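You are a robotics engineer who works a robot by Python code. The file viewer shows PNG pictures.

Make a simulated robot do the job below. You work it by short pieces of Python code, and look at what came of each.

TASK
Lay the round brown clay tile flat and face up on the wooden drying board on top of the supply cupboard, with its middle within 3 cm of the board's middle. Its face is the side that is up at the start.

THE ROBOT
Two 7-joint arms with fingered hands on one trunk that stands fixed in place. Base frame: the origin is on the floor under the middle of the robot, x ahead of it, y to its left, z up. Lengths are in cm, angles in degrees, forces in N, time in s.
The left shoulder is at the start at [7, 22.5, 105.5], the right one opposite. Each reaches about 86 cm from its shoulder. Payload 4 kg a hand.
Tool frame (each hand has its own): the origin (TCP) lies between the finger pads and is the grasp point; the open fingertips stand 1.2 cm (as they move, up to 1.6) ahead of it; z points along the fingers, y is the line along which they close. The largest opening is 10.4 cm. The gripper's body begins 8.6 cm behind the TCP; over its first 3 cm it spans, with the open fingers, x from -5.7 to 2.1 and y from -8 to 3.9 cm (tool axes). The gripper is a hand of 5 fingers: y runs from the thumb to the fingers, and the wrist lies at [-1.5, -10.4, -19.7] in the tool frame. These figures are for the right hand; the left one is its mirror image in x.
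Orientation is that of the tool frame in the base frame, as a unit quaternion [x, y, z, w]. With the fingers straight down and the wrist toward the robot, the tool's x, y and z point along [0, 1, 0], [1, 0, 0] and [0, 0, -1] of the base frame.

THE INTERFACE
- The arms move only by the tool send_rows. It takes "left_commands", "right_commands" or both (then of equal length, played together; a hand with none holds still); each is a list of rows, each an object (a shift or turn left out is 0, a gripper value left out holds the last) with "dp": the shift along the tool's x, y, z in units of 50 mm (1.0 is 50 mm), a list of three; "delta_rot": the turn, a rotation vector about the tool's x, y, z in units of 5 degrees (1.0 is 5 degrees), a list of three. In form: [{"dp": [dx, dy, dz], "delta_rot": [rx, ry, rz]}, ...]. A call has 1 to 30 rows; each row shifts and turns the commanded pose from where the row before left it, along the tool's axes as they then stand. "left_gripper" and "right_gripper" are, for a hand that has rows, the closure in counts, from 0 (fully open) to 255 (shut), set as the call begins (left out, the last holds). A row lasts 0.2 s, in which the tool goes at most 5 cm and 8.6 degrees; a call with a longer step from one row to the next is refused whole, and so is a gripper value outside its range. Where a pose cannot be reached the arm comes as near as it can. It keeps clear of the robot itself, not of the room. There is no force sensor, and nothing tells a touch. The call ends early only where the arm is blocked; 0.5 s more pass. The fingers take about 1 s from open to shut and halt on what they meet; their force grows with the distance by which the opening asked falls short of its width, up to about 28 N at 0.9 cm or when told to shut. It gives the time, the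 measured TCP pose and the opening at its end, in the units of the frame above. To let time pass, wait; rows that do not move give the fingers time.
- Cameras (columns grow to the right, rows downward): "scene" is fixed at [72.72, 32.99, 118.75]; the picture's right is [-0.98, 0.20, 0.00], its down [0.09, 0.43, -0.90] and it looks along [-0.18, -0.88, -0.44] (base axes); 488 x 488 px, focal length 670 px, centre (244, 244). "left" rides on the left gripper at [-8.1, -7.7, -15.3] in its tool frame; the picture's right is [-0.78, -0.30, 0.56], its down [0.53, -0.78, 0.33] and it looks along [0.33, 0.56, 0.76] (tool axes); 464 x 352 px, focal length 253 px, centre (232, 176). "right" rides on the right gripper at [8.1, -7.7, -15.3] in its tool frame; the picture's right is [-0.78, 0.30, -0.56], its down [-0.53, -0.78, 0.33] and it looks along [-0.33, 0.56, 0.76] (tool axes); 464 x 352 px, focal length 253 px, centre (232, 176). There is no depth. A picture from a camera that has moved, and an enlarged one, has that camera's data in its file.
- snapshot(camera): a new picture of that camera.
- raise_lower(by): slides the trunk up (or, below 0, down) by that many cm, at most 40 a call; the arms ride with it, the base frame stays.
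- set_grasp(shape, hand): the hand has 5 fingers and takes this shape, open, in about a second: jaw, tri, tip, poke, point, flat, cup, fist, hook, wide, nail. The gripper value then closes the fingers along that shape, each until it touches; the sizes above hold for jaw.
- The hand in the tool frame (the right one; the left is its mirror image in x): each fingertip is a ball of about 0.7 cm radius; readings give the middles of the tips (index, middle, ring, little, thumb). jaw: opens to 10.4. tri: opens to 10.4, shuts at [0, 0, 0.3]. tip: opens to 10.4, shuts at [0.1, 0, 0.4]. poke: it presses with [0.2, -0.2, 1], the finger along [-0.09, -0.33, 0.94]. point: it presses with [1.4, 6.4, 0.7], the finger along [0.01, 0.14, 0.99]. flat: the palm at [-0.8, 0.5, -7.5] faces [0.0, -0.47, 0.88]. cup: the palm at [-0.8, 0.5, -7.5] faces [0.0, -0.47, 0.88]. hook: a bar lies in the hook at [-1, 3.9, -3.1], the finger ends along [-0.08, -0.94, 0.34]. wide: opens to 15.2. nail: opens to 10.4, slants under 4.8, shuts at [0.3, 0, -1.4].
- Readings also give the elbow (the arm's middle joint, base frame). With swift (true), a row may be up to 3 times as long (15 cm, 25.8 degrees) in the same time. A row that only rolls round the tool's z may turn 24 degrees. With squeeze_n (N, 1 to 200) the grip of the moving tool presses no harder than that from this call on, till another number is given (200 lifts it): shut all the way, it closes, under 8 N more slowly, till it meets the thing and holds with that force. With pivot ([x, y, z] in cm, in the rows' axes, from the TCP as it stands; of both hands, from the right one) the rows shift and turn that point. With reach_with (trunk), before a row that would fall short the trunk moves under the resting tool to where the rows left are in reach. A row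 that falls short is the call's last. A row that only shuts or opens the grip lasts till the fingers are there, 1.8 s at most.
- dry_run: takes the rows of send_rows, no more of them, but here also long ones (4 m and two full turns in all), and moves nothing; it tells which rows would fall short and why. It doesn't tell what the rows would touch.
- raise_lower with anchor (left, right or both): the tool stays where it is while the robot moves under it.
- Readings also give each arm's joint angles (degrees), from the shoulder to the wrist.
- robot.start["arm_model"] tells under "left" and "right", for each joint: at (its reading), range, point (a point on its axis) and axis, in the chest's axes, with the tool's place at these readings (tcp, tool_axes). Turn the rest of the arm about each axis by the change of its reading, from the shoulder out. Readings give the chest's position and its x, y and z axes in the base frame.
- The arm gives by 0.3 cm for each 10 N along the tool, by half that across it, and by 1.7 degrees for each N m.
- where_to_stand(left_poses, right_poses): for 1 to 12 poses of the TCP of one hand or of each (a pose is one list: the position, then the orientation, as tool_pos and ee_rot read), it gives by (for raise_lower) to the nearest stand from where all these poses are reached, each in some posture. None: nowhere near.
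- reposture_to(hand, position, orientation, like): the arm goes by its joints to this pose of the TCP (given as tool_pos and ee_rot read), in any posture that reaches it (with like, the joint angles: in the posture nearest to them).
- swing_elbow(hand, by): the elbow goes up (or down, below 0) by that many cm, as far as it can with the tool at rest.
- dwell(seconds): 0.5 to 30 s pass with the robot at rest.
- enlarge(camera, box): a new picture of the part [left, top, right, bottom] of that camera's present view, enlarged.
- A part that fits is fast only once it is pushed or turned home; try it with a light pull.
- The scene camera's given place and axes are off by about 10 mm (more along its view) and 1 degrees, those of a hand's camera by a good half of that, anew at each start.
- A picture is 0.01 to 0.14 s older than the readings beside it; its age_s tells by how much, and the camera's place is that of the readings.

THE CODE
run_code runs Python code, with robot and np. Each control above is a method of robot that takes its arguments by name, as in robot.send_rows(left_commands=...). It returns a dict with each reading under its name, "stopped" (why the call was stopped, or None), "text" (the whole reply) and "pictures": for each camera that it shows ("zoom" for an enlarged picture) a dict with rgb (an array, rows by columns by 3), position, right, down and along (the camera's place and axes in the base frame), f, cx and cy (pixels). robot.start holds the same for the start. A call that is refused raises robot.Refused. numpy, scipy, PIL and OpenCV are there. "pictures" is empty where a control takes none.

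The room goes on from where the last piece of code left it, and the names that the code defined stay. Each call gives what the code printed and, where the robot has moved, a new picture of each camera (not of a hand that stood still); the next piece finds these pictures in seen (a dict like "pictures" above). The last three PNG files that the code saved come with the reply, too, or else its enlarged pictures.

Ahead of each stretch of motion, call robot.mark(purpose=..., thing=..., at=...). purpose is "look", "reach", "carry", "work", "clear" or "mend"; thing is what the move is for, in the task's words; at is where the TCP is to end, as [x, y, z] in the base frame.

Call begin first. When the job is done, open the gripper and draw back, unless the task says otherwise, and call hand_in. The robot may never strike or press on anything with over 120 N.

Request:
begin()

```text
The code runs in /workdir/runs/start0.
time: 0.0
left_tool_pos: [60.17, -10.28, 107.84]
left_ee_rot: [0.707, 0.707, 0.0, 0.0]
left_opening: 10.35
left_shape: jaw
left_fingertips: [[-0.63, 5.81, 0.26], [1.05, 5.91, 0.24], [2.77, 6.06, 0.0], [4.24, 5.63, -1.95], [-0.07, -5.9, 0.15]]
left_joint angles: [114.0, -4.0, -84.2, 60.3, -104.6, 89.3, -116.2]
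left_elbow: [36.87, 18.16, 118.91]
right_tool_pos: [39.58, -41.84, 90.38]
right_ee_rot: [0.706, 0.708, -0.001, 0.0]
right_opening: 10.36
right_shape: jaw
right_fingertips: [[0.53, 5.79, 0.4], [-1.04, 5.92, 0.35], [-2.78, 5.91, 0.02], [-4.28, 5.75, -1.91], [-0.03, -5.95, 0.24]]
right_joint angles: [-19.3, 66.9, 44.5, 130.0, 71.4, -87.6, 22.3]
right_elbow: [4.48, -53.41, 94.09]
trunk travel left (down, up): [-55.0, 39.0]
chest position: [0.01, 0.03, 105.49]
chest axes: [[1.0, 0.0002, -0.0001], [-0.0002, 1.0, 0.0002], [0.0001, -0.0002, 1.0]]
at 0 s; pictures: scene, right, left
```

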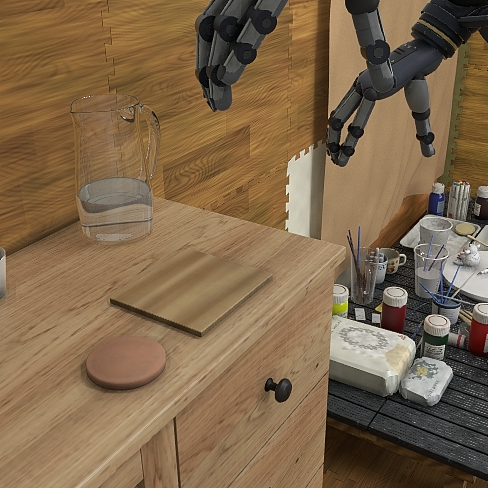

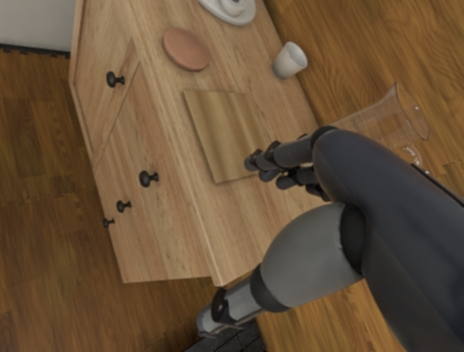

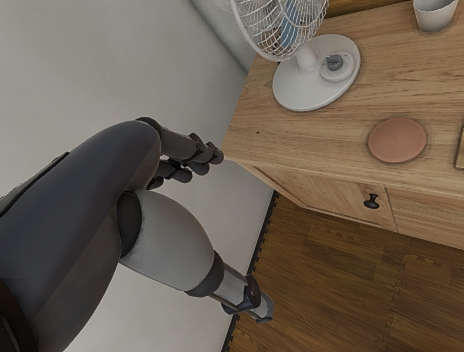

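```python
import numpy as np
from PIL import Image
s=robot.start
print(s.keys())
for k,p in s['pictures'].items():
    print(k,{a:(np.round(b,3).tolist() if a!='rgb' and not isinstance(b,str) else None) for a,b in p.items()})
print(s['arm_model'])
z1=robot.enlarge(camera='scene',box=[70,310,190,430])
z2=robot.enlarge(camera='scene',box=[90,200,290,400])
z3=robot.enlarge(camera='left',box=[340,90,464,200])
```

```text
dict_keys(['stopped', 'text', 'time', 'left_tool_pos', 'left_ee_rot', 'left_opening', 'left_shape', 'left_fingertips', 'left_joint angles', 'left_elbow', 'right_tool_pos', 'right_ee_rot', 'right_opening', 'right_shape', 'right_fingertips', 'right_joint angles', 'right_elbow', 'trunk travel left (down, up)', 'chest position', 'chest axes', 'pictures', 'arm_model'])
scene {'position': [72.72, 32.99, 118.75], 'right': [-0.979, 0.203, 0.0], 'down': [0.089, 0.43, -0.898], 'along': [-0.182, -0.88, -0.439], 'f': 670.4, 'cx': 244.0, 'cy': 244.0, 'age_s': 0.044, 'rgb': None}
right {'position': [31.89, -33.72, 105.69], 'right': [0.297, -0.776, 0.556], 'down': [-0.776, -0.536, -0.333], 'along': [0.556, -0.333, -0.762], 'f': 252.9, 'cx': 232.0, 'cy': 176.0, 'age_s': 0.052, 'rgb': None}
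left {'position': [52.52, -18.36, 122.97], 'right': [-0.293, -0.777, -0.558], 'down': [-0.778, 0.533, -0.333], 'along': [0.556, 0.336, -0.76], 'f': 252.9, 'cx': 232.0, 'cy': 176.0, 'age_s': 0.028, 'rgb': None}
{'left': {'at': [114.01, -4.0, -84.19, 60.32, -104.6, 89.32, -116.24], 'range': [[-66.0, 170.0], [-23.0, 147.0], [-147.0, 147.0], [2.0, 144.0], [-164.0, 164.0], [-115.0, 115.0], [-172.0, 172.0]], 'point': [[6.98, 15.52, 0.0], [6.98, 22.52, 0.0], [16.01, 21.83, 4.02], [36.85, 18.24, 13.53], [42.11, 10.21, 16.72], [49.71, -8.7, 22.14], [53.02, -8.7, 17.75]], 'axis': [[0.0, -1.0, 0.0002], [-0.407, 0.0002, 0.9134], [-0.9112, 0.0697, -0.406], [0.3984, -0.1011, -0.9116], [-0.3604, 0.8967, -0.257], [0.7158, 0.4425, 0.5402], [-0.6024, 0.0, 0.7982]], 'slides': [False, False, False, False, False, False, False], 'tcp': [60.16, -10.2, 2.42], 'tool_axes': [[-0.0004, 1.0, -0.0002], [1.0, 0.0004, 0.0007], [0.0007, -0.0002, -1.0]]}, 'right': {'at': [-19.33, 66.93, 44.49, 130.03, 71.42, -87.63, 22.33], 'range': [[-66.0, 170.0], [-23.0, 147.0], [-147.0, 147.0], [2.0, 144.0], [-164.0, 164.0], [-115.0, 115.0], [-172.0, 172.0]], 'point': [[6.98, -15.48, 0.01], [6.98, -22.48, 0.01], [5.7, -31.59, -3.65], [4.48, -53.39, -11.44], [12.98, -51.37, -6.34], [29.05, -43.32, 4.68], [32.36, -43.32, 0.29]], 'axis': [[0.0, -1.0, 0.0002], [-0.9436, 0.0001, 0.3309], [-0.1297, -0.9201, -0.3696], [-0.444, -0.2794, 0.8513], [0.7622, 0.3816, 0.5228], [0.3049, -0.9242, 0.23], [0.602, -0.0002, -0.7985]], 'slides': [False, False, False, False, False, False, False], 'tcp': [39.49, -41.83, -15.04], 'tool_axes': [[-0.0017, 1.0, -0.0015], [1.0, 0.0017, 0.0002], [0.0002, -0.0015, -1.0]]}}
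at 0 s; pictures: 002_zoom.png, 003_zoom.png, 004_zoom.png
```

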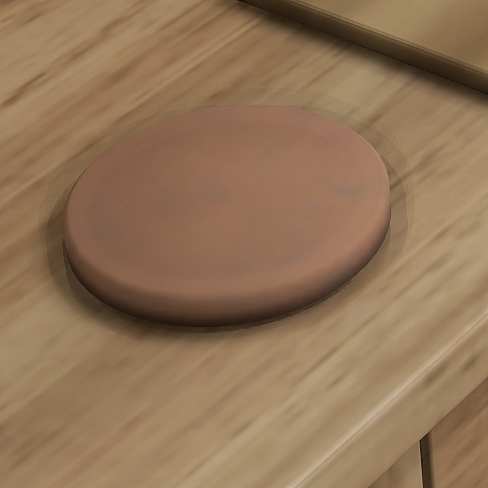

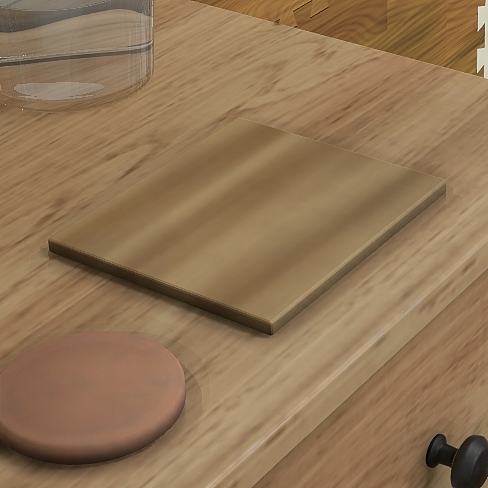

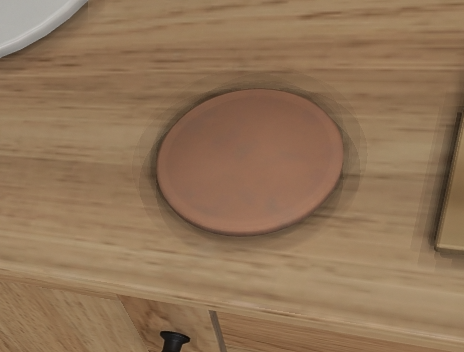

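```python
z4=robot.enlarge(camera='right',box=[140,10,300,200])
z5=robot.enlarge(camera='left',box=[200,0,464,260])
for z in (z1,z2,z3,z4,z5):
    p=z['pictures']['zoom']; print({a:(np.round(b,3).tolist() if a!='rgb' else b.shape) for a,b in p.items()})
```

```text
{'position': [72.72, 32.99, 118.75], 'right': [-0.979, 0.203, 0.0], 'down': [0.089, 0.43, -0.898], 'along': [-0.182, -0.88, -0.439], 'f': 2726.2, 'cx': 707.6, 'cy': -268.4, 'age_s': 0.044, 'rgb': (488, 488, 3)}
{'position': [72.72, 32.99, 118.75], 'right': [-0.979, 0.203, 0.0], 'down': [0.089, 0.43, -0.898], 'along': [-0.182, -0.88, -0.439], 'f': 1635.7, 'cx': 375.8, 'cy': 107.4, 'age_s': 0.044, 'rgb': (488, 488, 3)}
{'position': [52.52, -18.36, 122.97], 'right': [-0.293, -0.777, -0.558], 'down': [-0.778, 0.533, -0.333], 'along': [0.556, 0.336, -0.76], 'f': 809.4, 'cx': -278.4, 'cy': 275.2, 'age_s': 0.028, 'rgb': (352, 464, 3)}
{'position': [31.89, -33.72, 105.69], 'right': [0.297, -0.776, 0.556], 'down': [-0.776, -0.536, -0.333], 'along': [0.556, -0.333, -0.762], 'f': 468.6, 'cx': 254.2, 'cy': 307.5, 'age_s': 0.052, 'rgb': (352, 464, 3)}
{'position': [52.52, -18.36, 122.97], 'right': [-0.293, -0.777, -0.558], 'down': [-0.778, 0.533, -0.333], 'along': [0.556, 0.336, -0.76], 'f': 342.4, 'cx': 149.9, 'cy': 238.3, 'age_s': 0.028, 'rgb': (352, 464, 3)}
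at 0 s; pictures: 005_zoom.png, 006_zoom.png
```

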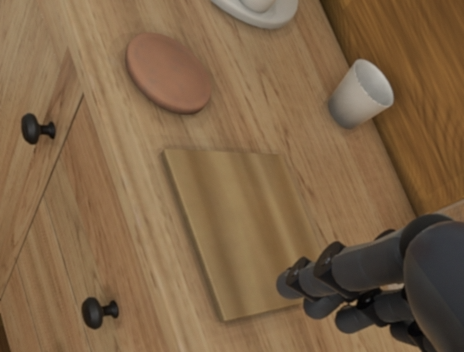

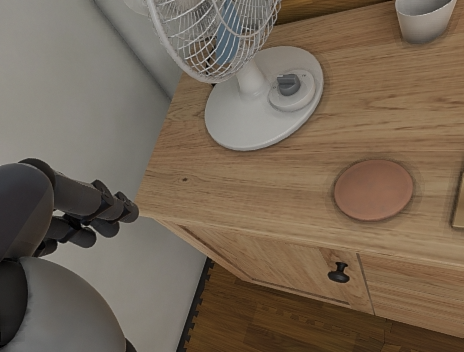

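```python
def P(z): return z['pictures']['zoom']
def ray(p,u,v):
    d=np.array(p['along'])+np.array(p['right'])*(u-p['cx'])/p['f']+np.array(p['down'])*(v-p['cy'])/p['f']
    return np.array(p['position'],float),d/np.linalg.norm(d)
def tri(obs):
    A=np.zeros((3,3));b=np.zeros(3);R=[]
    for p,u,v in obs:
        o,d=ray(p,u,v);M=np.eye(3)-np.outer(d,d);A+=M;b+=M@o;R.append((o,M))
    x=np.linalg.solve(A,b)
    return np.round(x,2),[round(float(np.linalg.norm(M@(x-o))),2) for o,M in R]
def onz(p,u,v,z):
    o,d=ray(p,u,v);return o+d*(z-o[2])/d[2]
def proj(p,x):
    r=np.array(x)-np.array(p['position']);zz=r@np.array(p['along'])
    return np.array([p['cx']+p['f']*(r@np.array(p['right']))/zz,p['cy']+p['f']*(r@np.array(p['down']))/zz])
print('tile',tri([(P(z1),227,198),(P(z3),250,159),(P(z4),171,71)]))
print('tile',tri([(P(z3),250,159),(P(z4),171,71)]))
print('tile',tri([(P(z1),227,198),(P(z3),250,159)]))
print('tile',tri([(P(z1),227,198),(P(z4),171,71)]))
print('B',tri([(P(z2),272,322),(P(z4),166,149),(P(z3),437,246)]))
print('B',tri([(P(z2),272,322),(P(z4),166,149)]))
print('A',tri([(P(z2),49,240),(P(z4),283,154)]))
print('C',tri([(P(z2),446,181),(P(z4),225,319)]))
sc=s['pictures']['scene'];rc=s['pictures']['right'];lc=s['pictures']['left']
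print('knob',tri([(sc,283,390),(rc,111,78),(lc,371,204)]))
print('cup',tri([(P(z4),373,83),(lc,436,0)]))
```

```text
tile (array([ 73.48, -29.98,  74.11]), [0.42, 0.76, 0.54])
tile (array([ 74.97, -30.05,  72.33]), [0.06, 0.06])
tile (array([ 73.39, -29.23,  75.15]), [0.29, 0.29])
tile (array([ 73.06, -30.35,  74.01]), [0.15, 0.15])
B (array([ 64.54, -33.51,  74.08]), [0.56, 0.65, 0.99])
B (array([ 63.99, -34.  ,  74.07]), [0.08, 0.08])
A (array([ 74.49, -44.3 ,  73.99]), [0.08, 0.08])
C (array([ 52.28, -45.45,  74.41]), [0.21, 0.21])
knob (array([ 60.78, -21.83,  73.54]), [3.58, 3.68, 5.76])
cup (array([ 93.12, -49.96,  77.21]), [0.55, 0.55])
at 0 s; pictures: none, as the robot has not moved
```

```python
import cv2
from PIL import ImageDraw
def outline(p,seed,thr=None):
    im=p['rgb'].astype(float)
    im=cv2.GaussianBlur(im,(0,0),1.0)
    r=(im[...,0]-im[...,1])/(im[...,0]-im[...,2]+1e-3)
    m=(r>(thr or 0.62)).astype(np.uint8)
    m=cv2.morphologyEx(m,cv2.MORPH_OPEN,np.ones((5,5),np.uint8))
    n,lab=cv2.connectedComponents(m)
    m=(lab==lab[seed[1],seed[0]]).astype(np.uint8)
    c=max(cv2.findContours(m,cv2.RETR_EXTERNAL,cv2.CHAIN_APPROX_NONE)[0],key=len)[:,0,:]
    return c
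for z,seed in ((z1,(227,198)),(z3,(250,160)),(z4,(171,71))):
    p=P(z);im=p['rgb'].astype(float)
    print(im[seed[1],seed[0]],im[seed[1]+100,seed[0]-100])
    c=outline(p,seed)
    for zz in (72,73,74):
        pts=np.array([onz(p,u,v,zz)[:2] for u,v in c],np.float32)
        print(zz,np.round(np.hstack(cv2.fitEllipse(pts)[:2]),2))
for zz in (73,74):
    Q=np.array([onz(P(z2),*uv,zz) for uv in ((49,240),(272,322),(446,181),(240,118))])
    print(Q.round(2),Q.mean(0),np.linalg.norm(Q-np.roll(Q,1,0),axis=1))
z6=robot.enlarge(camera='scene',box=[310,50,450,190])
z7=robot.enlarge(camera='scene',box=[175,10,295,130])
for h,z in (('right',z6),('left',z7)):
    from scipy.spatial.transform import Rotation as Rot
    R=Rot.from_quat(s[h+'_ee_rot']);T=R.apply(s[h+'_fingertips'])+s[h+'_tool_pos']
    im=Image.fromarray(P(z)['rgb']).resize((976,976));d=ImageDraw.Draw(im)
    for t in T:
        u,v=proj(P(z),t)*2;r=0.7*P(z)['f']/np.linalg.norm(t-P(z)['position'])*2
        d.ellipse([u-r,v-r,u+r,v+r],outline='red')
    im.save(h+'_tips.png')
```

```text
[147. 110.  88.] [84. 59. 43.]
72 [ 73.28 -33.26   7.8    9.72]
73 [ 73.26 -31.84   7.63   9.51]
74 [ 73.25 -30.42   7.46   9.31]
[146. 105.  82.] [166. 139. 106.]
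72 [ 75.14 -29.83   9.01   9.34]
73 [ 74.7  -29.6    8.84   9.16]
74 [ 74.25 -29.38   8.66   8.98]
[145. 104.  79.] [137. 102.  71.]
72 [ 94.07 -52.92  52.73 111.57]
73 [ 92.22 -52.35  51.16 108.25]
74 [ 90.37 -51.78  49.6  104.94]
[[ 74.57 -46.16  73.  ]
 [ 63.82 -35.71  73.  ]
 [ 51.71 -48.29  73.  ]
 [ 62.4  -58.94  73.  ]] [ 63.12264453 -47.27526286  73.        ] [17.6487639  14.98758211 17.46003076 15.09596368]
[[ 74.53 -44.43  74.  ]
 [ 64.01 -34.21  74.  ]
 [ 52.17 -46.51  74.  ]
 [ 62.63 -56.93  74.  ]] [ 63.33242279 -45.52083088  74.        ] [17.26299856 14.65998469 17.07839074 14.76599726]
at 0 s; pictures: right_tips.png, left_tips.png
```

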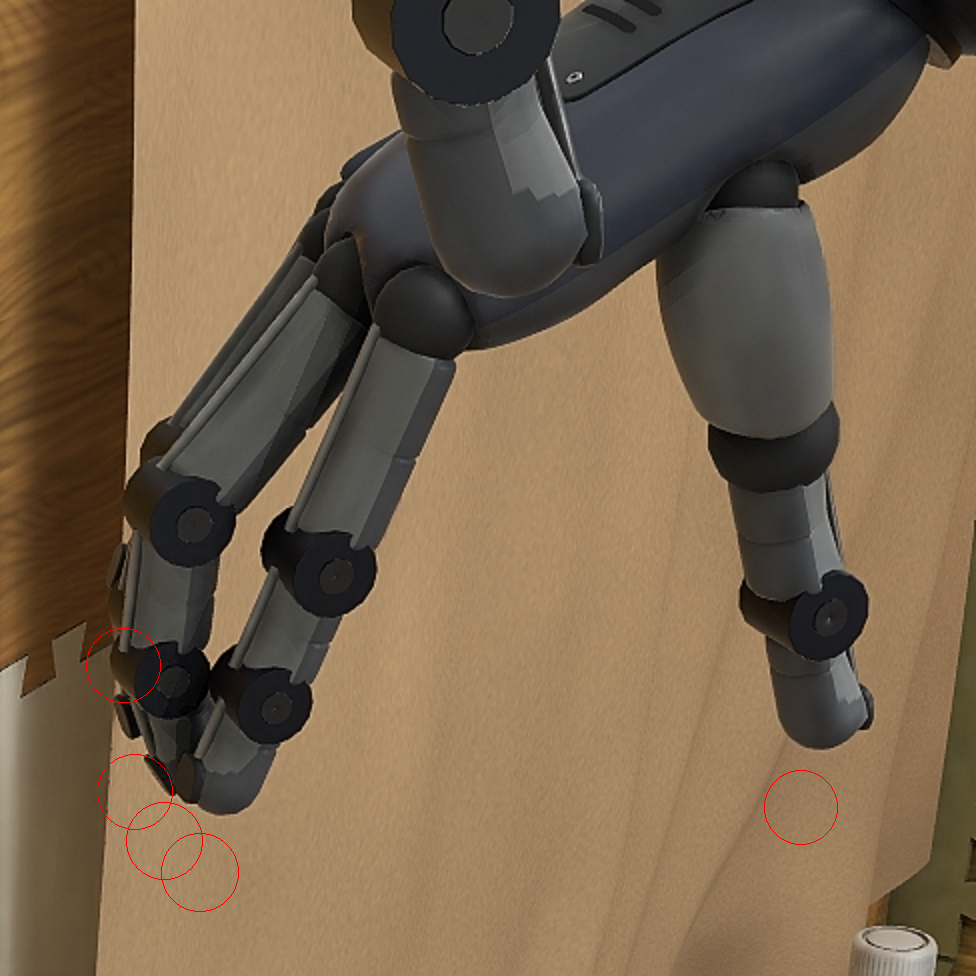

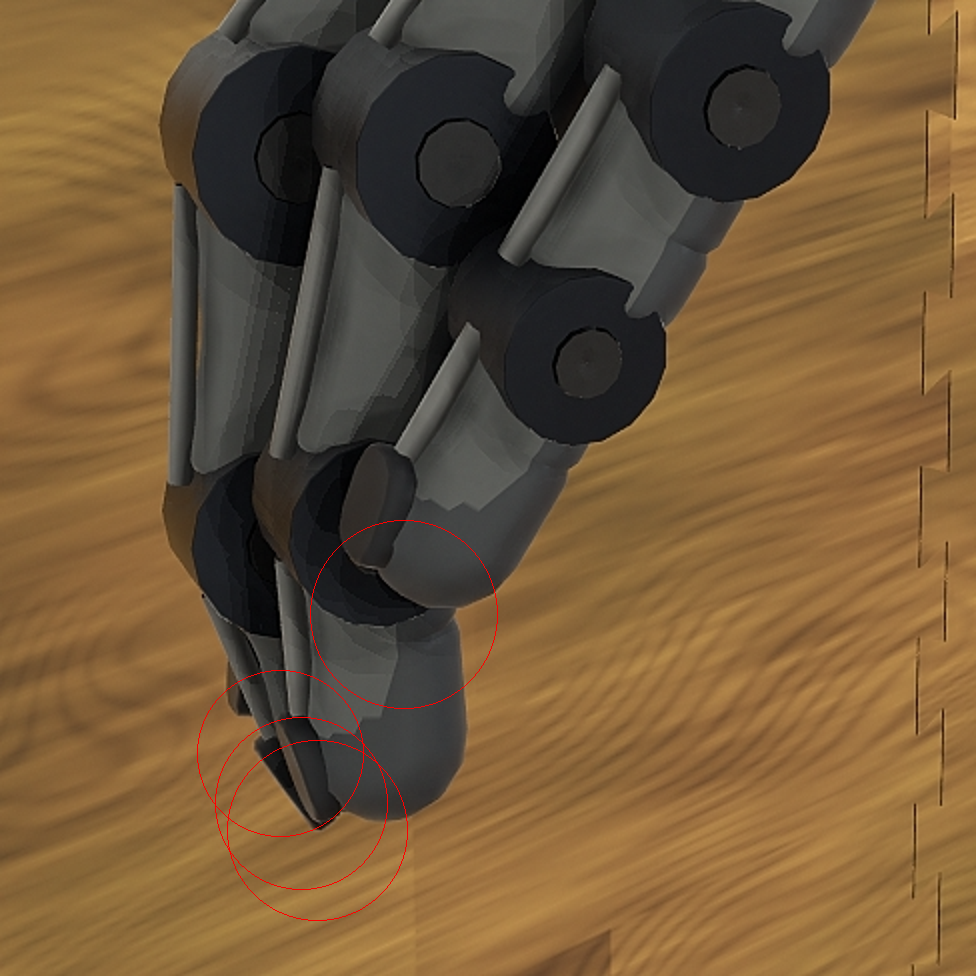

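```python
za=robot.enlarge(camera='right',box=[150,18,230,79])
zb=robot.enlarge(camera='right',box=[170,75,290,195])
zc=robot.enlarge(camera='left',box=[358,110,438,171])
for n,z in (('a',za),('b',zb),('c',zc)):
    Image.fromarray(P(z)['rgb']).resize((928,704),Image.LANCZOS).save(n+'.png')
    print(P(z)['f'],P(z)['cx'],P(z)['cy'])
```

```text
1459.5 474.4 911.7
741.9 237.9 296.3
1459.5 -725.9 380.9
at 0 s; pictures: a.png, b.png, c.png
```

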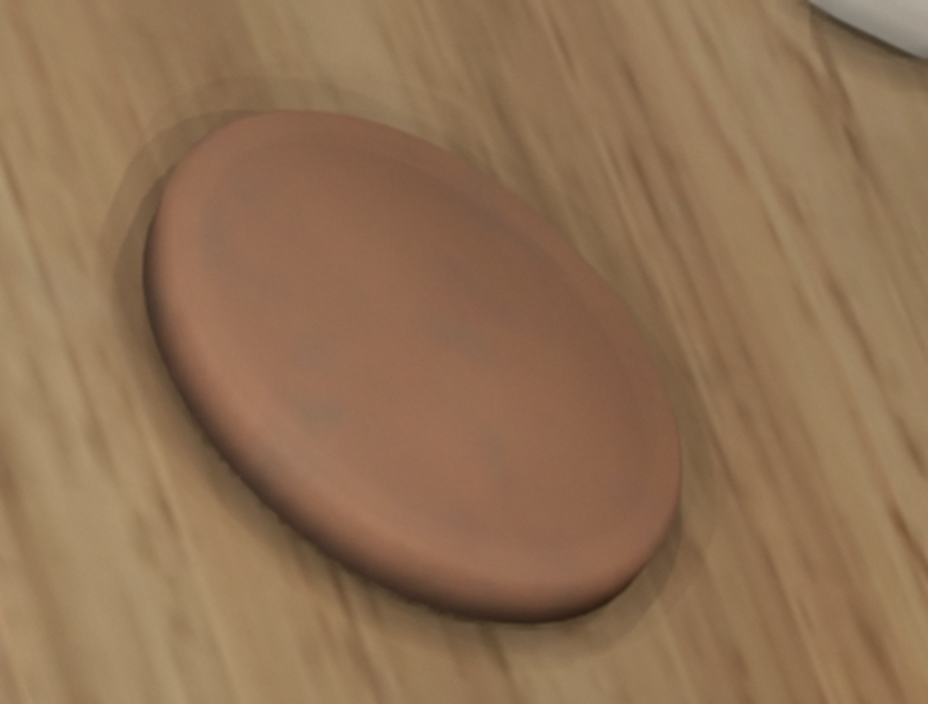

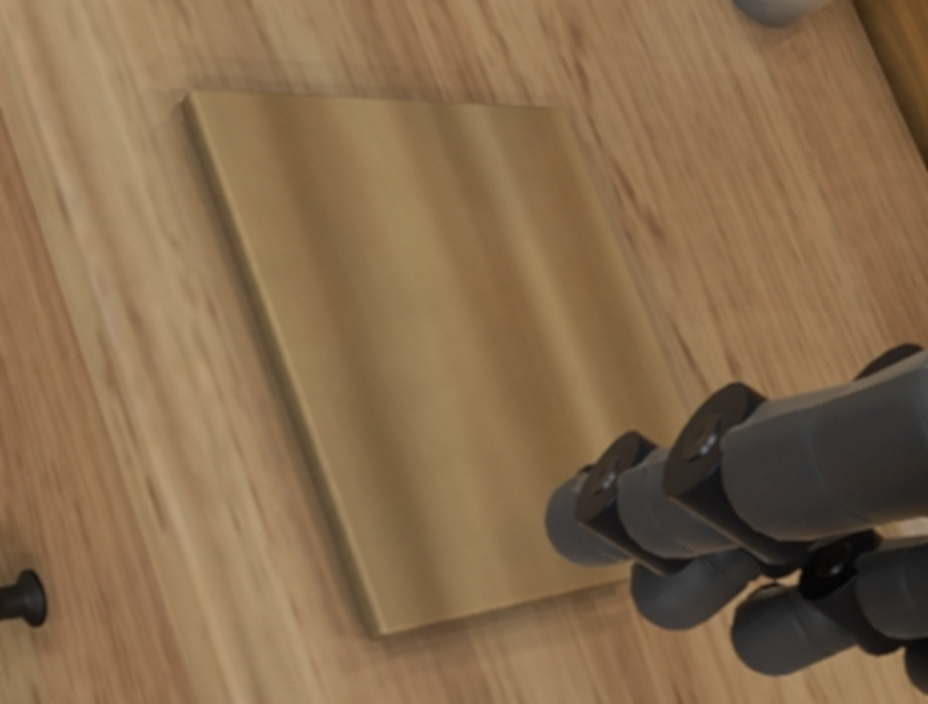

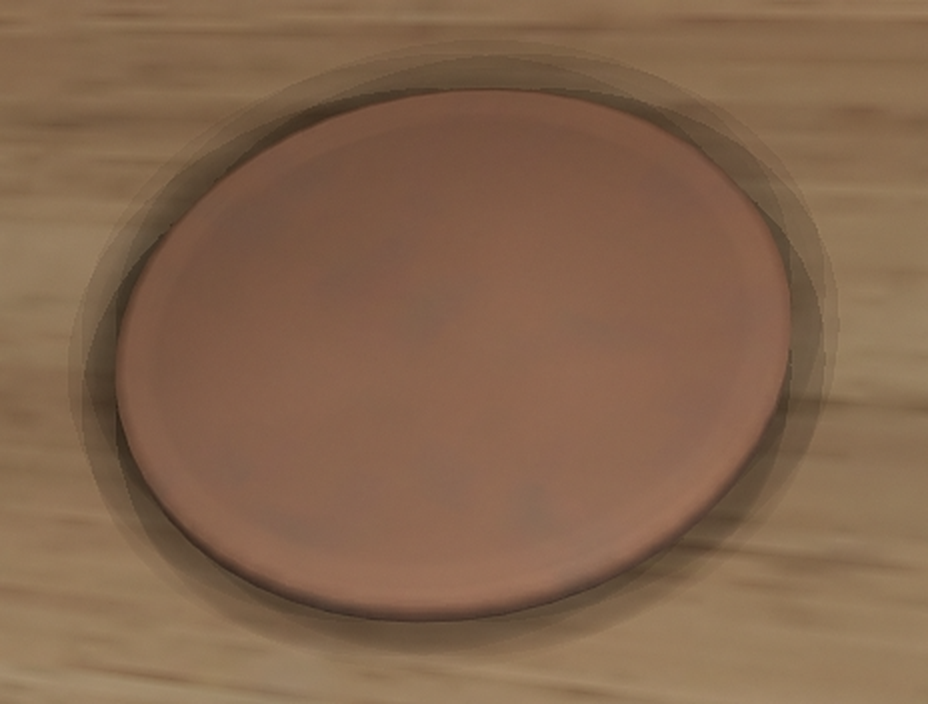

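```python
from scipy.optimize import least_squares
from scipy.spatial import ConvexHull
def corr(p,e):
    B=np.array([p['right'],p['down'],p['along']],float).T
    U,_,Vt=np.linalg.svd(B);B=U@Vt
    B2=B@Rot.from_rotvec(np.radians(e[3:])).as_matrix()
    return dict(position=np.array(p['position'])+B@e[:3],right=B2[:,0],down=B2[:,1],along=B2[:,2],f=p['f'],cx=p['cx'],cy=p['cy'])
def projn(p,X):
    r=np.atleast_2d(X)-p['position'];zz=r@p['along']
    return np.c_[p['cx']+p['f']*(r@p['right'])/zz,p['cy']+p['f']*(r@p['down'])/zz]
th=np.linspace(0,2*np.pi,90,endpoint=False)
def tilepts(cx,cy,z0,R,h,f):
    out=[]
    for a in np.linspace(0,np.pi/2,5):
        r=R-f+f*np.cos(a)
        for zz in (z0+h-f+f*np.sin(a),z0+f-f*np.sin(a)):
            out.append(np.c_[cx+r*np.cos(th),cy+r*np.sin(th),np.full(len(th),zz)])
    return np.vstack(out)
def sil(p,X,uv):
    H=ConvexHull(projn(p,X)).equations
    return (uv@H[:,:2].T+H[:,2]).max(1)
def boardpts(bx,by,yaw,w,l,z):
    u=np.array([np.cos(yaw),np.sin(yaw),0]);v=np.array([np.sin(yaw),-np.cos(yaw),0]);c=np.array([bx,by,z])
    return dict(A=c+u*l/2+v*w/2,B=c+u*l/2-v*w/2,C=c-u*l/2-v*w/2,D=c-u*l/2+v*w/2)
sils=[('right',P(za),np.array([(143,272),(160,197),(200,143),(290,110),(400,128),(500,181),(600,270),(660,365),(682,470),(665,540),(610,602),(535,622),(430,603),(320,548),(230,465),(170,370)])/2),
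('left',P(zc),np.array([(117,375),(135,290),(200,195),(300,126),(400,95),(490,89),(600,101),(700,150),(765,220),(791,320),(775,410),(700,512),(600,580),(500,614),(420,621),(300,603),(200,548),(140,470)])/2),
('scene',P(z1),np.array([(63,240),(75,188),(130,135),(200,110),(260,105),(330,118),(375,150),(390,200),(380,245),(330,295),(270,319),(200,326),(130,314),(80,281)],float))]
bobs=[('scene',P(z2),'A',1,(48.5,240)),('scene',P(z2),'B',1,(272,322)),('scene',P(z2),'C',1,(446,181)),('scene',P(z2),'D',1,(240,117.5)),
('scene',P(z2),'A',0,(49,252)),('scene',P(z2),'B',0,(272,335)),('scene',P(z2),'C',0,(446,193)),
('right',P(zb),'B',1,(190/2,91/2)),('right',P(zb),'A',1,(560/2,107/2)),('right',P(zb),'C',1,(382/2,633/2)),('left',P(z3),'B',1,(436,247))]
def tips(r,h): return Rot.from_quat(r[h+'_ee_rot']).apply(r[h+'_fingertips'])+r[h+'_tool_pos']
TR=tips(s,'right');TL=tips(s,'left')
kobs=[('scene',P(z6),TR[0],(114,387),4),('scene',P(z6),TR[4],(411,353),4),('scene',P(z7),TL[3],(226,261),8),('scene',P(z7),TL[2],(192,371),8),
('right',P(zb),TR[0],(592/2,520/2),4),('right',P(zb),TR[1],(676/2,586/2),4),('right',P(zb),TR[2],(774/2,633/2),4),('right',rc,TR[4],(208,322),2),
('left',lc,TL[0],(213,156),2),('left',lc,TL[4],(262,311),2)]
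ci=dict(scene=0,left=1,right=2)
def res(x):
    E=x[:18].reshape(3,6);cx,cy,z0,R,h,f,bx,by,yaw,w,l,bh=x[18:30]
    r=[E[0]/[.7,.7,1,.7,.7,.7],E[1]/.45,E[2]/.45,[(f-.4)/.15]]
    X=tilepts(cx,cy,z0,R,h,f)
    for c,p,uv in sils: r.append(sil(corr(p,E[ci[c]]),X,uv)/2)
    for c,p,k,top,uv in bobs: r.append((projn(corr(p,E[ci[c]]),boardpts(bx,by,yaw,w,l,z0+bh*top)[k])[0]-uv)/1.2)
    for c,p,Xk,uv,sg in kobs: r.append((projn(corr(p,E[ci[c]]),Xk)[0]-uv)/sg)
    return np.concatenate(r)
x0=np.r_[np.zeros(18),74.5,-30,71.3,4.5,1.3,.4,63.5,-45.5,np.radians(46),15,17,.8]
def fit(x0):
    o=least_squares(res,x0,diff_step=None,x_scale=1.0,loss='soft_l1')
    sd=np.sqrt(np.diag(np.linalg.inv(o.jac.T@o.jac)))
    print(o.cost,o.x[:18].reshape(3,6).round(2))
    for n,a,b in zip('cx cy z0 R h f bx by yaw w l bh'.split(),o.x[18:],sd[18:]): print(n,round(a,2),round(b,2))
    return o
o=fit(x0);print(res(o.x)[19:].round(1))
```

```text
15.879964026682737 [[-0.4   0.02 -0.54 -1.1  -0.15  0.6 ]
 [-0.05  0.03  0.38 -0.34  0.83  0.34]
 [-0.39 -0.2   0.75  0.21 -0.24  0.07]]
cx 74.15 0.23
cy -29.86 0.2
z0 71.84 0.23
R 4.5 0.03
h 1.18 0.11
f 0.34 0.11
bx 64.32 0.2
by -44.6 0.18
yaw 0.79 0.0
w 14.84 0.14
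l 16.83 0.12
bh 0.77 0.07
[ 0.6  0.5 -0.5 -0.5 -0.   0.1  0.5  0.3 -0.2  0.1  0.3 -0.1 -0.6  0.2
  0.1 -0.1 -0.4 -0.5  0.1  0.5  0.1 -0.6  0.2  0.   0.3 -0.1 -0.2 -1.
 -0.4  0.4  0.3  0.4  0.1 -0.5  0.8 -1.  -0.   0.1 -0.   0.2  0.2 -0.4
 -0.1  0.8  0.5 -0.3 -0.3  0.2  0.4 -0.1 -0.5  1.7  0.1 -0.3 -1.  -0.2
  1.2  0.  -0.   1.6 -0.  -0.5 -0.3 -0.3  0.7  0.3  0.1 -0.   0.3 -0.1
 -0.2  0.3  0.4 -0.1  0.6 -0.2 -0.6 -0.5 -0.5  1.2 -0.3 -0.7 -0.   0.4
  0.6 -0.5  1.1  1.  -0.9 -1. ]
at 0 s; pictures: none, as the robot has not moved
```

```python
QD=Rot.from_matrix(np.array([[0,1,0],[1,0,0],[0,0,-1]],float).T)
def mkrows(p0,R0,pts,Rs):
    rows=[];p=np.array(p0,float);R=R0
    for q,Rq in zip(pts,Rs):
        rows.append(dict(dp=(R.inv().apply(q-p)/5).tolist(),delta_rot=(np.degrees((R.inv()*Rq).as_rotvec())/5).tolist()))
        p=np.array(q,float);R=Rq
    return rows
def ease(n):
    t=np.arange(1,n+1)/n;return t*t*(3-2*t)
def line(p0,R0,p1,R1,n):
    e=ease(n);rv=(R0.inv()*R1).as_rotvec();p0=np.array(p0,float);p1=np.array(p1,float)
    return mkrows(p0,R0,[p0+(p1-p0)*a for a in e],[R0*Rot.from_rotvec(rv*a) for a in e])
p0=np.array(s['right_tool_pos']);R0=Rot.from_quat(s['right_ee_rot'])
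pre=np.array([74.15,-29.7,78.5])
rows=line(p0,R0,pre,QD,13)
rest=line(pre,QD,[74.15,-29.7,73],QD,2)+line([74.15,-29.7,73],QD,[64.3,-44.5,74],QD,4)
print(robot.dry_run(right_commands=rows+rest)['text'])
E=o.x[:18].reshape(3,6)
print('fan base',onz(corr(lc,E[1]),315,72,73.5),'pitcher',onz(corr(sc,E[0]),117,228,71.85),'cup',onz(corr(lc,E[1]),435,20,71.85))
for t in ([2.4,7.4,1],[2.4,7.4,-8],[8.1,-7.7,-15.3],[-1.5,-10.4,-19.7]):
    print(proj(lc,pre+QD.apply(t)).round())
```

```text
every row is in reach
right fingertips at the last pose, as now bent (base frame): [[70.0, -43.9, 73.8], [70.1, -45.6, 73.7], [70.1, -47.3, 74.1], [69.9, -48.8, 76.0], [58.3, -44.5, 73.9]]
fan base [ 98.97219616 -27.07544368  73.5       ] pitcher [ 73.78022087 -66.88753679  71.85      ] cup [ 92.1338173  -49.75417446  71.85      ]
[358. 111.]
[348.  82.]
[361. 151.]
[482.  87.]
at 0 s; pictures: scene
```

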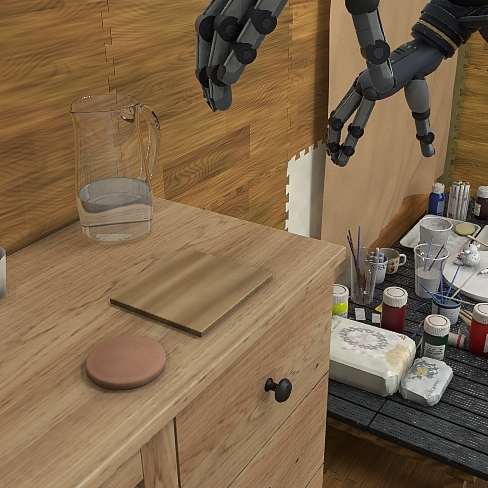

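```python
robot.mark(purpose='reach',thing='round brown clay tile',at=[74.15,-29.7,73.1])
r=robot.set_grasp(shape='tri',hand='right')
p0=np.array(r['right_tool_pos']);R0=Rot.from_quat(r['right_ee_rot'])
r1=robot.send_rows(right_commands=line(p0,R0,pre,QD,13),right_gripper=0)
print(r1['text'])
```

```text
time: 4.4
left_tool_pos: [60.19, -10.3, 107.82]
left_ee_rot: [0.707, 0.707, 0.0, 0.0]
left_opening: 10.35
left_shape: jaw
left_fingertips: [[-0.63, 5.81, 0.26], [1.05, 5.91, 0.24], [2.77, 6.06, 0.0], [4.24, 5.63, -1.95], [-0.07, -5.9, 0.15]]
left_joint angles: [113.9, -4.0, -84.3, 60.4, -104.7, 89.3, -116.2]
left_elbow: [37.06, 18.03, 119.26]
right_tool_pos: [74.21, -29.76, 78.51]
right_ee_rot: [0.706, 0.708, -0.002, -0.001]
right_opening: 10.18
right_shape: tri
right_fingertips: [[0.8, 5.8, 0.25], [-0.92, 5.89, 0.38], [-2.5, -0.7, -5.49], [-3.78, -0.83, -6.15], [0.03, -5.99, 0.27]]
right_joint angles: [59.2, 25.7, -33.2, 58.0, 35.7, -69.0, 11.5]
right_elbow: [33.68, -35.69, 91.45]
right joints allow a turn about the tool's z of: [70.0, -50.0]
trunk travel left (down, up): [-55.0, 39.0]
chest position: [0.04, 0.03, 105.58]
chest axes: [[1.0, 0.0, -0.0003], [0.0, 1.0, 0.0001], [0.0003, -0.0001, 1.0]]
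at 4 s; pictures: scene, right
```

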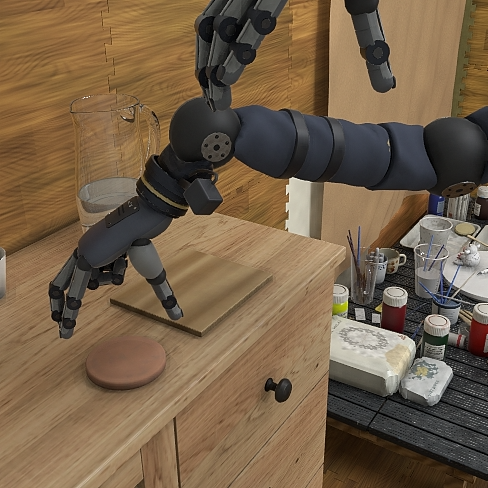

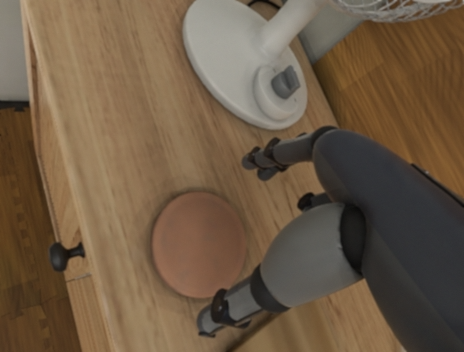

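```python
y1=robot.enlarge(camera='right',box=[120,180,291,310])
y2=robot.enlarge(camera='scene',box=[40,260,200,420])
y3=robot.enlarge(camera='left',box=[320,60,464,200])
T1=tips(r1,'right')
cx,cy,z0,R,h,f=o.x[18:24]
for n,z,c,sz in (('a',y1,'right',2),('b',y2,'scene',2),('c',y3,'left',2)):
    p=corr(P(z),E[ci[c]]);im=Image.fromarray(P(z)['rgb']);im=im.resize((im.width*sz,im.height*sz),Image.LANCZOS);d=ImageDraw.Draw(im)
    uv=projn(p,tilepts(cx,cy,z0,R,h,f))*sz;H=ConvexHull(uv)
    for u,v in uv[H.vertices][::3]: d.ellipse([u-1,v-1,u+1,v+1],fill='cyan')
    for t in T1[[0,1,4]]:
        u,v=projn(p,t)[0]*sz;rr=0.75*p['f']/((t-p['position'])@p['along'])*sz
        d.ellipse([u-rr,v-rr,u+rr,v+rr],outline='red')
    im.save(n+'.png')
```

```text
at 4 s; pictures: a.png, b.png, c.png
```

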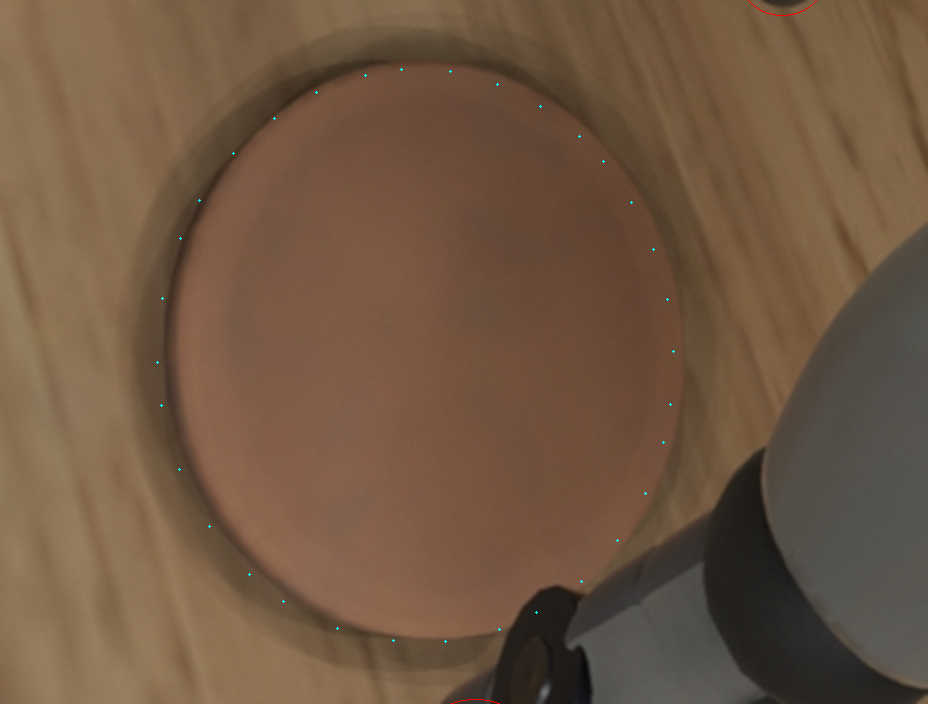

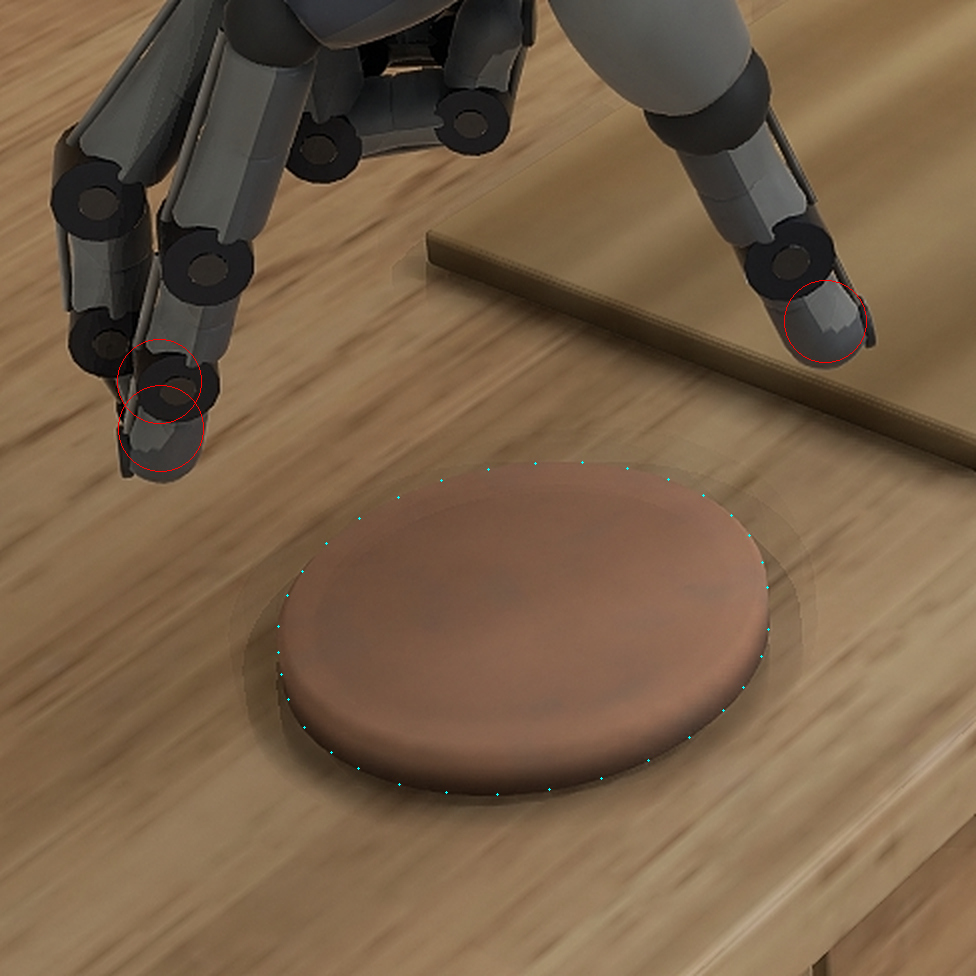

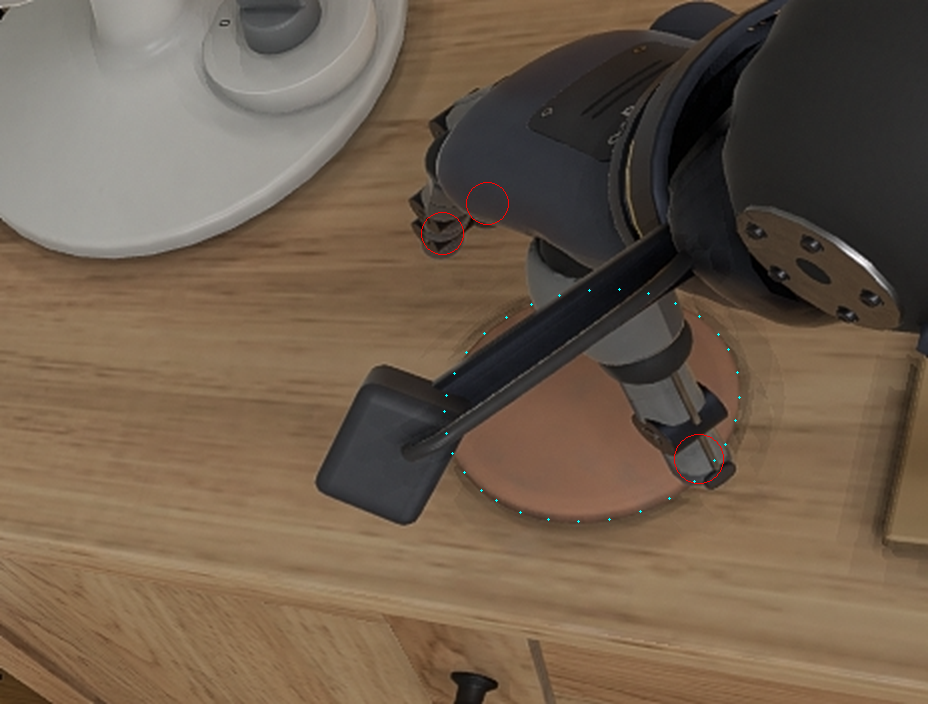

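```python
sils.append(('right',P(y1),np.array([(420,61),(500,72),(580,122),(640,197),(675,280),(684,365),(672,450),(635,525),(440,638),(350,623),(280,586),(220,525),(180,445),(165,350),(178,255),(225,163),(290,100),(350,71)])/2))
kobs+= [('scene',P(y2),T1[0],(163/2,440/2),2),('scene',P(y2),T1[4],(827/2,326/2),2),('left',P(y3),T1[0],(442/2,239/2),2),('left',P(y3),T1[4],(698/2,461/2),2)]
bobs.append(('left',P(y3),'B',1,(887/2,541/2)))
o=fit(o.x);print(res(o.x)[19:].round(1))
```

```text
19.928967141448354 [[-0.48  0.08 -0.55 -1.   -0.11  0.86]
 [-0.03  0.04  0.24 -0.18  0.69  0.32]
 [-0.45 -0.    0.8   0.55 -0.1   0.26]]
cx 74.22 0.05
cy -29.88 0.08
z0 72.0 0.1
R 4.51 0.02
h 1.22 0.1
f 0.35 0.1
bx 64.34 0.07
by -44.62 0.1
yaw 0.78 0.0
w 14.86 0.08
l 16.81 0.07
bh 0.76 0.07
[ 0.5  0.4 -0.6 -0.5  0.1  0.3  0.6  0.3 -0.3  0.1  0.3  0.1 -0.4  0.4
  0.2 -0.1 -0.5 -0.6  0.   0.5  0.1 -0.7  0.1 -0.1  0.3 -0.1 -0.2 -1.
 -0.4  0.3  0.3  0.3 -0.1 -0.6  0.4 -1.3 -0.2 -0.1 -0.2  0.   0.1 -0.3
  0.1  0.9  0.6 -0.5 -0.6 -0.2 -0.   0.6  0.1 -0.2  0.2  0.2  0.6 -0.
  0.2 -0.3 -0.2  0.   0.  -0.1  0.   0.1  0.7  0.5  0.3  0.2 -0.4  1.4
  0.3 -0.5 -1.1  0.1  1.1  0.2  0.1  1.3  0.3 -0.9 -0.2 -0.5  0.9  1.
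  0.4 -0.5  0.6  0.1 -0.4 -0.6 -0.4  0.6  0.1 -0.1  0.6  0.  -0.5 -0.2
 -0.4  0.5 -0.2 -1.4  0.1 -0.3  0.9 -1.   1.3  1.4 -0.9 -1.2  0.4 -0.5
  0.4  0.4  0.4 -0.2  0.2  0.5]
at 4 s; pictures: none, as the robot has not moved
```

```python
g=np.array([74.28,-29.87,73.15])
r2=robot.send_rows(right_commands=line(r1['right_tool_pos'],QD,g,QD,5))
print({k:v for k,v in r2.items() if k.startswith('right') or k=='stopped'})
print(tips(r2,'right').round(2))
y4=robot.enlarge(camera='scene',box=[55,300,205,420])
y5=robot.enlarge(camera='right',box=[130,130,350,340])
```

```text
{'stopped': None, 'right_tool_pos': [74.11, -29.83, 73.23], 'right_ee_rot': [0.706, 0.708, 0.0, -0.001], 'right_opening': 10.18, 'right_shape': 'tri', 'right_fingertips': [[0.8, 5.8, 0.25], [-0.92, 5.89, 0.38], [-2.5, -0.7, -5.49], [-3.78, -0.83, -6.15], [0.03, -5.99, 0.27]], 'right_joint angles': [55.6, 24.5, -33.3, 54.3, 34.6, -62.5, 10.5], 'right_elbow': [33.09, -34.87, 89.7], "right joints allow a turn about the tool's z of": [70.0, -40.0]}
[[ 79.91 -29.01  72.97]
 [ 80.   -30.73  72.84]
 [ 73.42 -32.34  78.72]
 [ 73.3  -33.62  79.38]
 [ 68.12 -29.82  72.97]]
at 6 s; pictures: scene, right, 021_zoom.png, 022_zoom.png
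```

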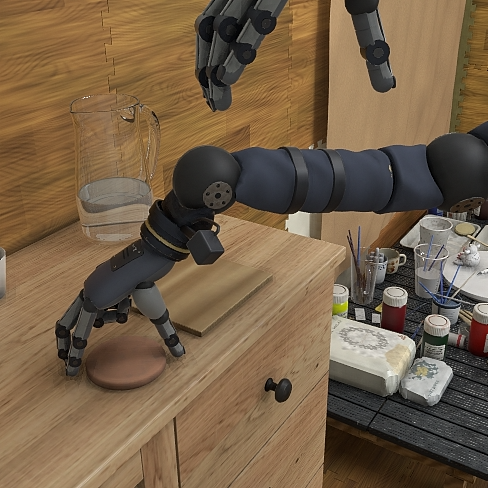

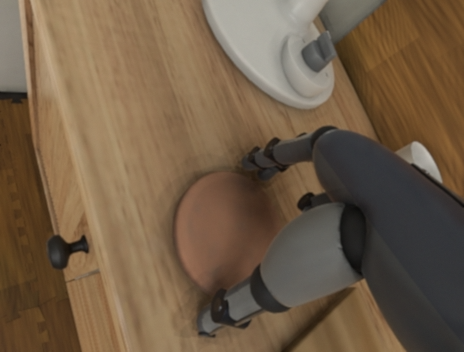

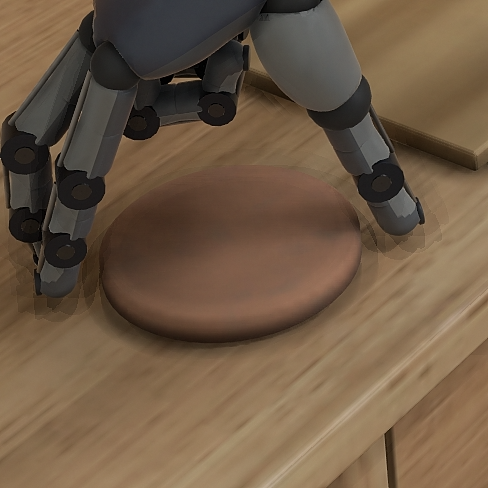

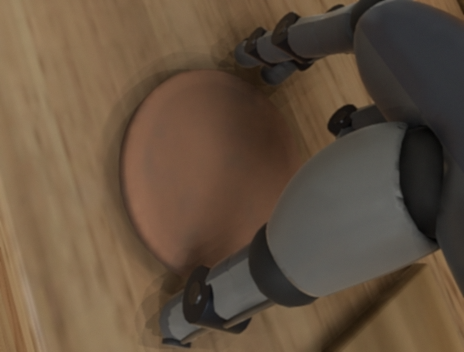

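```python
r3=robot.send_rows(right_commands=[dict(dp=[0,0.12/5,0.17/5])])
r3=robot.send_rows(right_commands=[dict(dp=[0,0,0])],right_gripper=255,squeeze_n=7)
def show(r): print({k:v for k,v in r.items() if k.startswith('right') or k in('stopped','time')});print(tips(r,'right').round(2))
show(r3)
y4=robot.enlarge(camera='scene',box=[55,300,205,420])
y5=robot.enlarge(camera='right',box=[130,130,350,340])
```

```text
{'stopped': None, 'time': 7.6, 'right_tool_pos': [74.29, -29.83, 73.25], 'right_ee_rot': [0.706, 0.708, 0.0, 0.0], 'right_opening': 8.45, 'right_shape': 'tri', 'right_fingertips': [[0.88, 4.68, 0.33], [-0.93, 4.75, 0.4], [-2.49, -0.71, -5.62], [-3.53, -0.77, -6.22], [-0.05, -5.2, 0.27]], 'right_joint angles': [55.7, 24.2, -33.4, 53.7, 34.5, -62.1, 10.4], 'right_elbow': [33.1, -35.05, 89.79], "right joints allow a turn about the tool's z of": [70.0, -40.0]}
[[ 78.97 -28.94  72.92]
 [ 79.04 -30.75  72.85]
 [ 73.59 -32.32  78.87]
 [ 73.53 -33.36  79.47]
 [ 69.09 -29.89  72.98]]
at 8 s; pictures: scene, right, 026_zoom.png, 027_zoom.png
```

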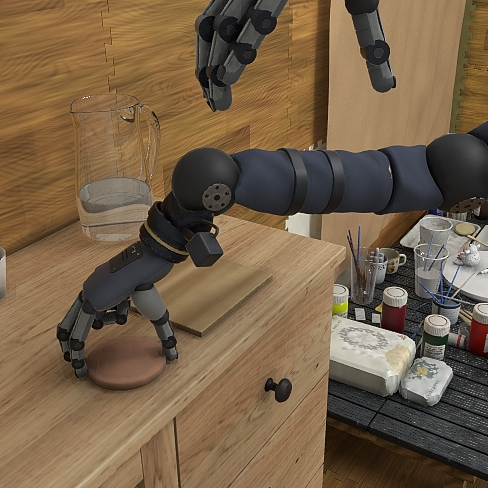

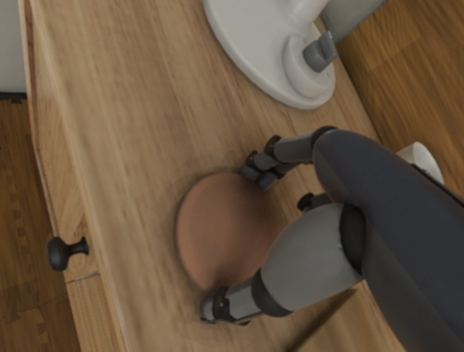

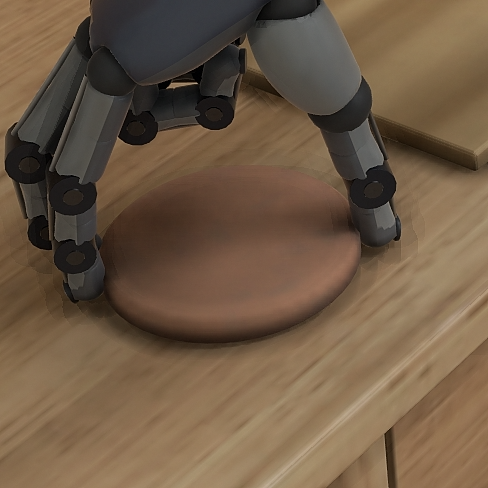

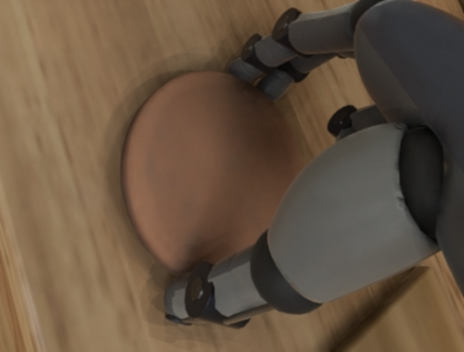

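```python
robot.mark(purpose='carry',thing='round brown clay tile',at=[64.4,-44.6,74.0])
r4=robot.send_rows(right_commands=line(r3['right_tool_pos'],QD,np.array(r3['right_tool_pos'])+[0,0,3.5],QD,5))
show(r4)
y6=robot.enlarge(camera='scene',box=[55,280,205,420])
y7=robot.enlarge(camera='right',box=[130,130,350,340])
```

```text
{'stopped': None, 'time': 9.1, 'right_tool_pos': [74.23, -29.81, 76.55], 'right_ee_rot': [0.706, 0.708, 0.0, -0.001], 'right_opening': 8.45, 'right_shape': 'tri', 'right_fingertips': [[0.96, 4.62, 0.42], [-0.89, 4.77, 0.35], [-2.54, -0.55, -6.5], [-3.73, -0.63, -6.98], [-0.05, -5.2, 0.27]], 'right_joint angles': [57.7, 25.2, -32.7, 56.7, 35.0, -66.7, 10.9], 'right_elbow': [33.51, -35.76, 90.7], "right joints allow a turn about the tool's z of": [70.0, -40.0]}
[[ 78.85 -28.84  76.12]
 [ 79.   -30.69  76.19]
 [ 73.7  -32.36  83.05]
 [ 73.62 -33.55  83.53]
 [ 69.03 -29.87  76.29]]
at 9 s; pictures: scene, right, 030_zoom.png, 031_zoom.png
```

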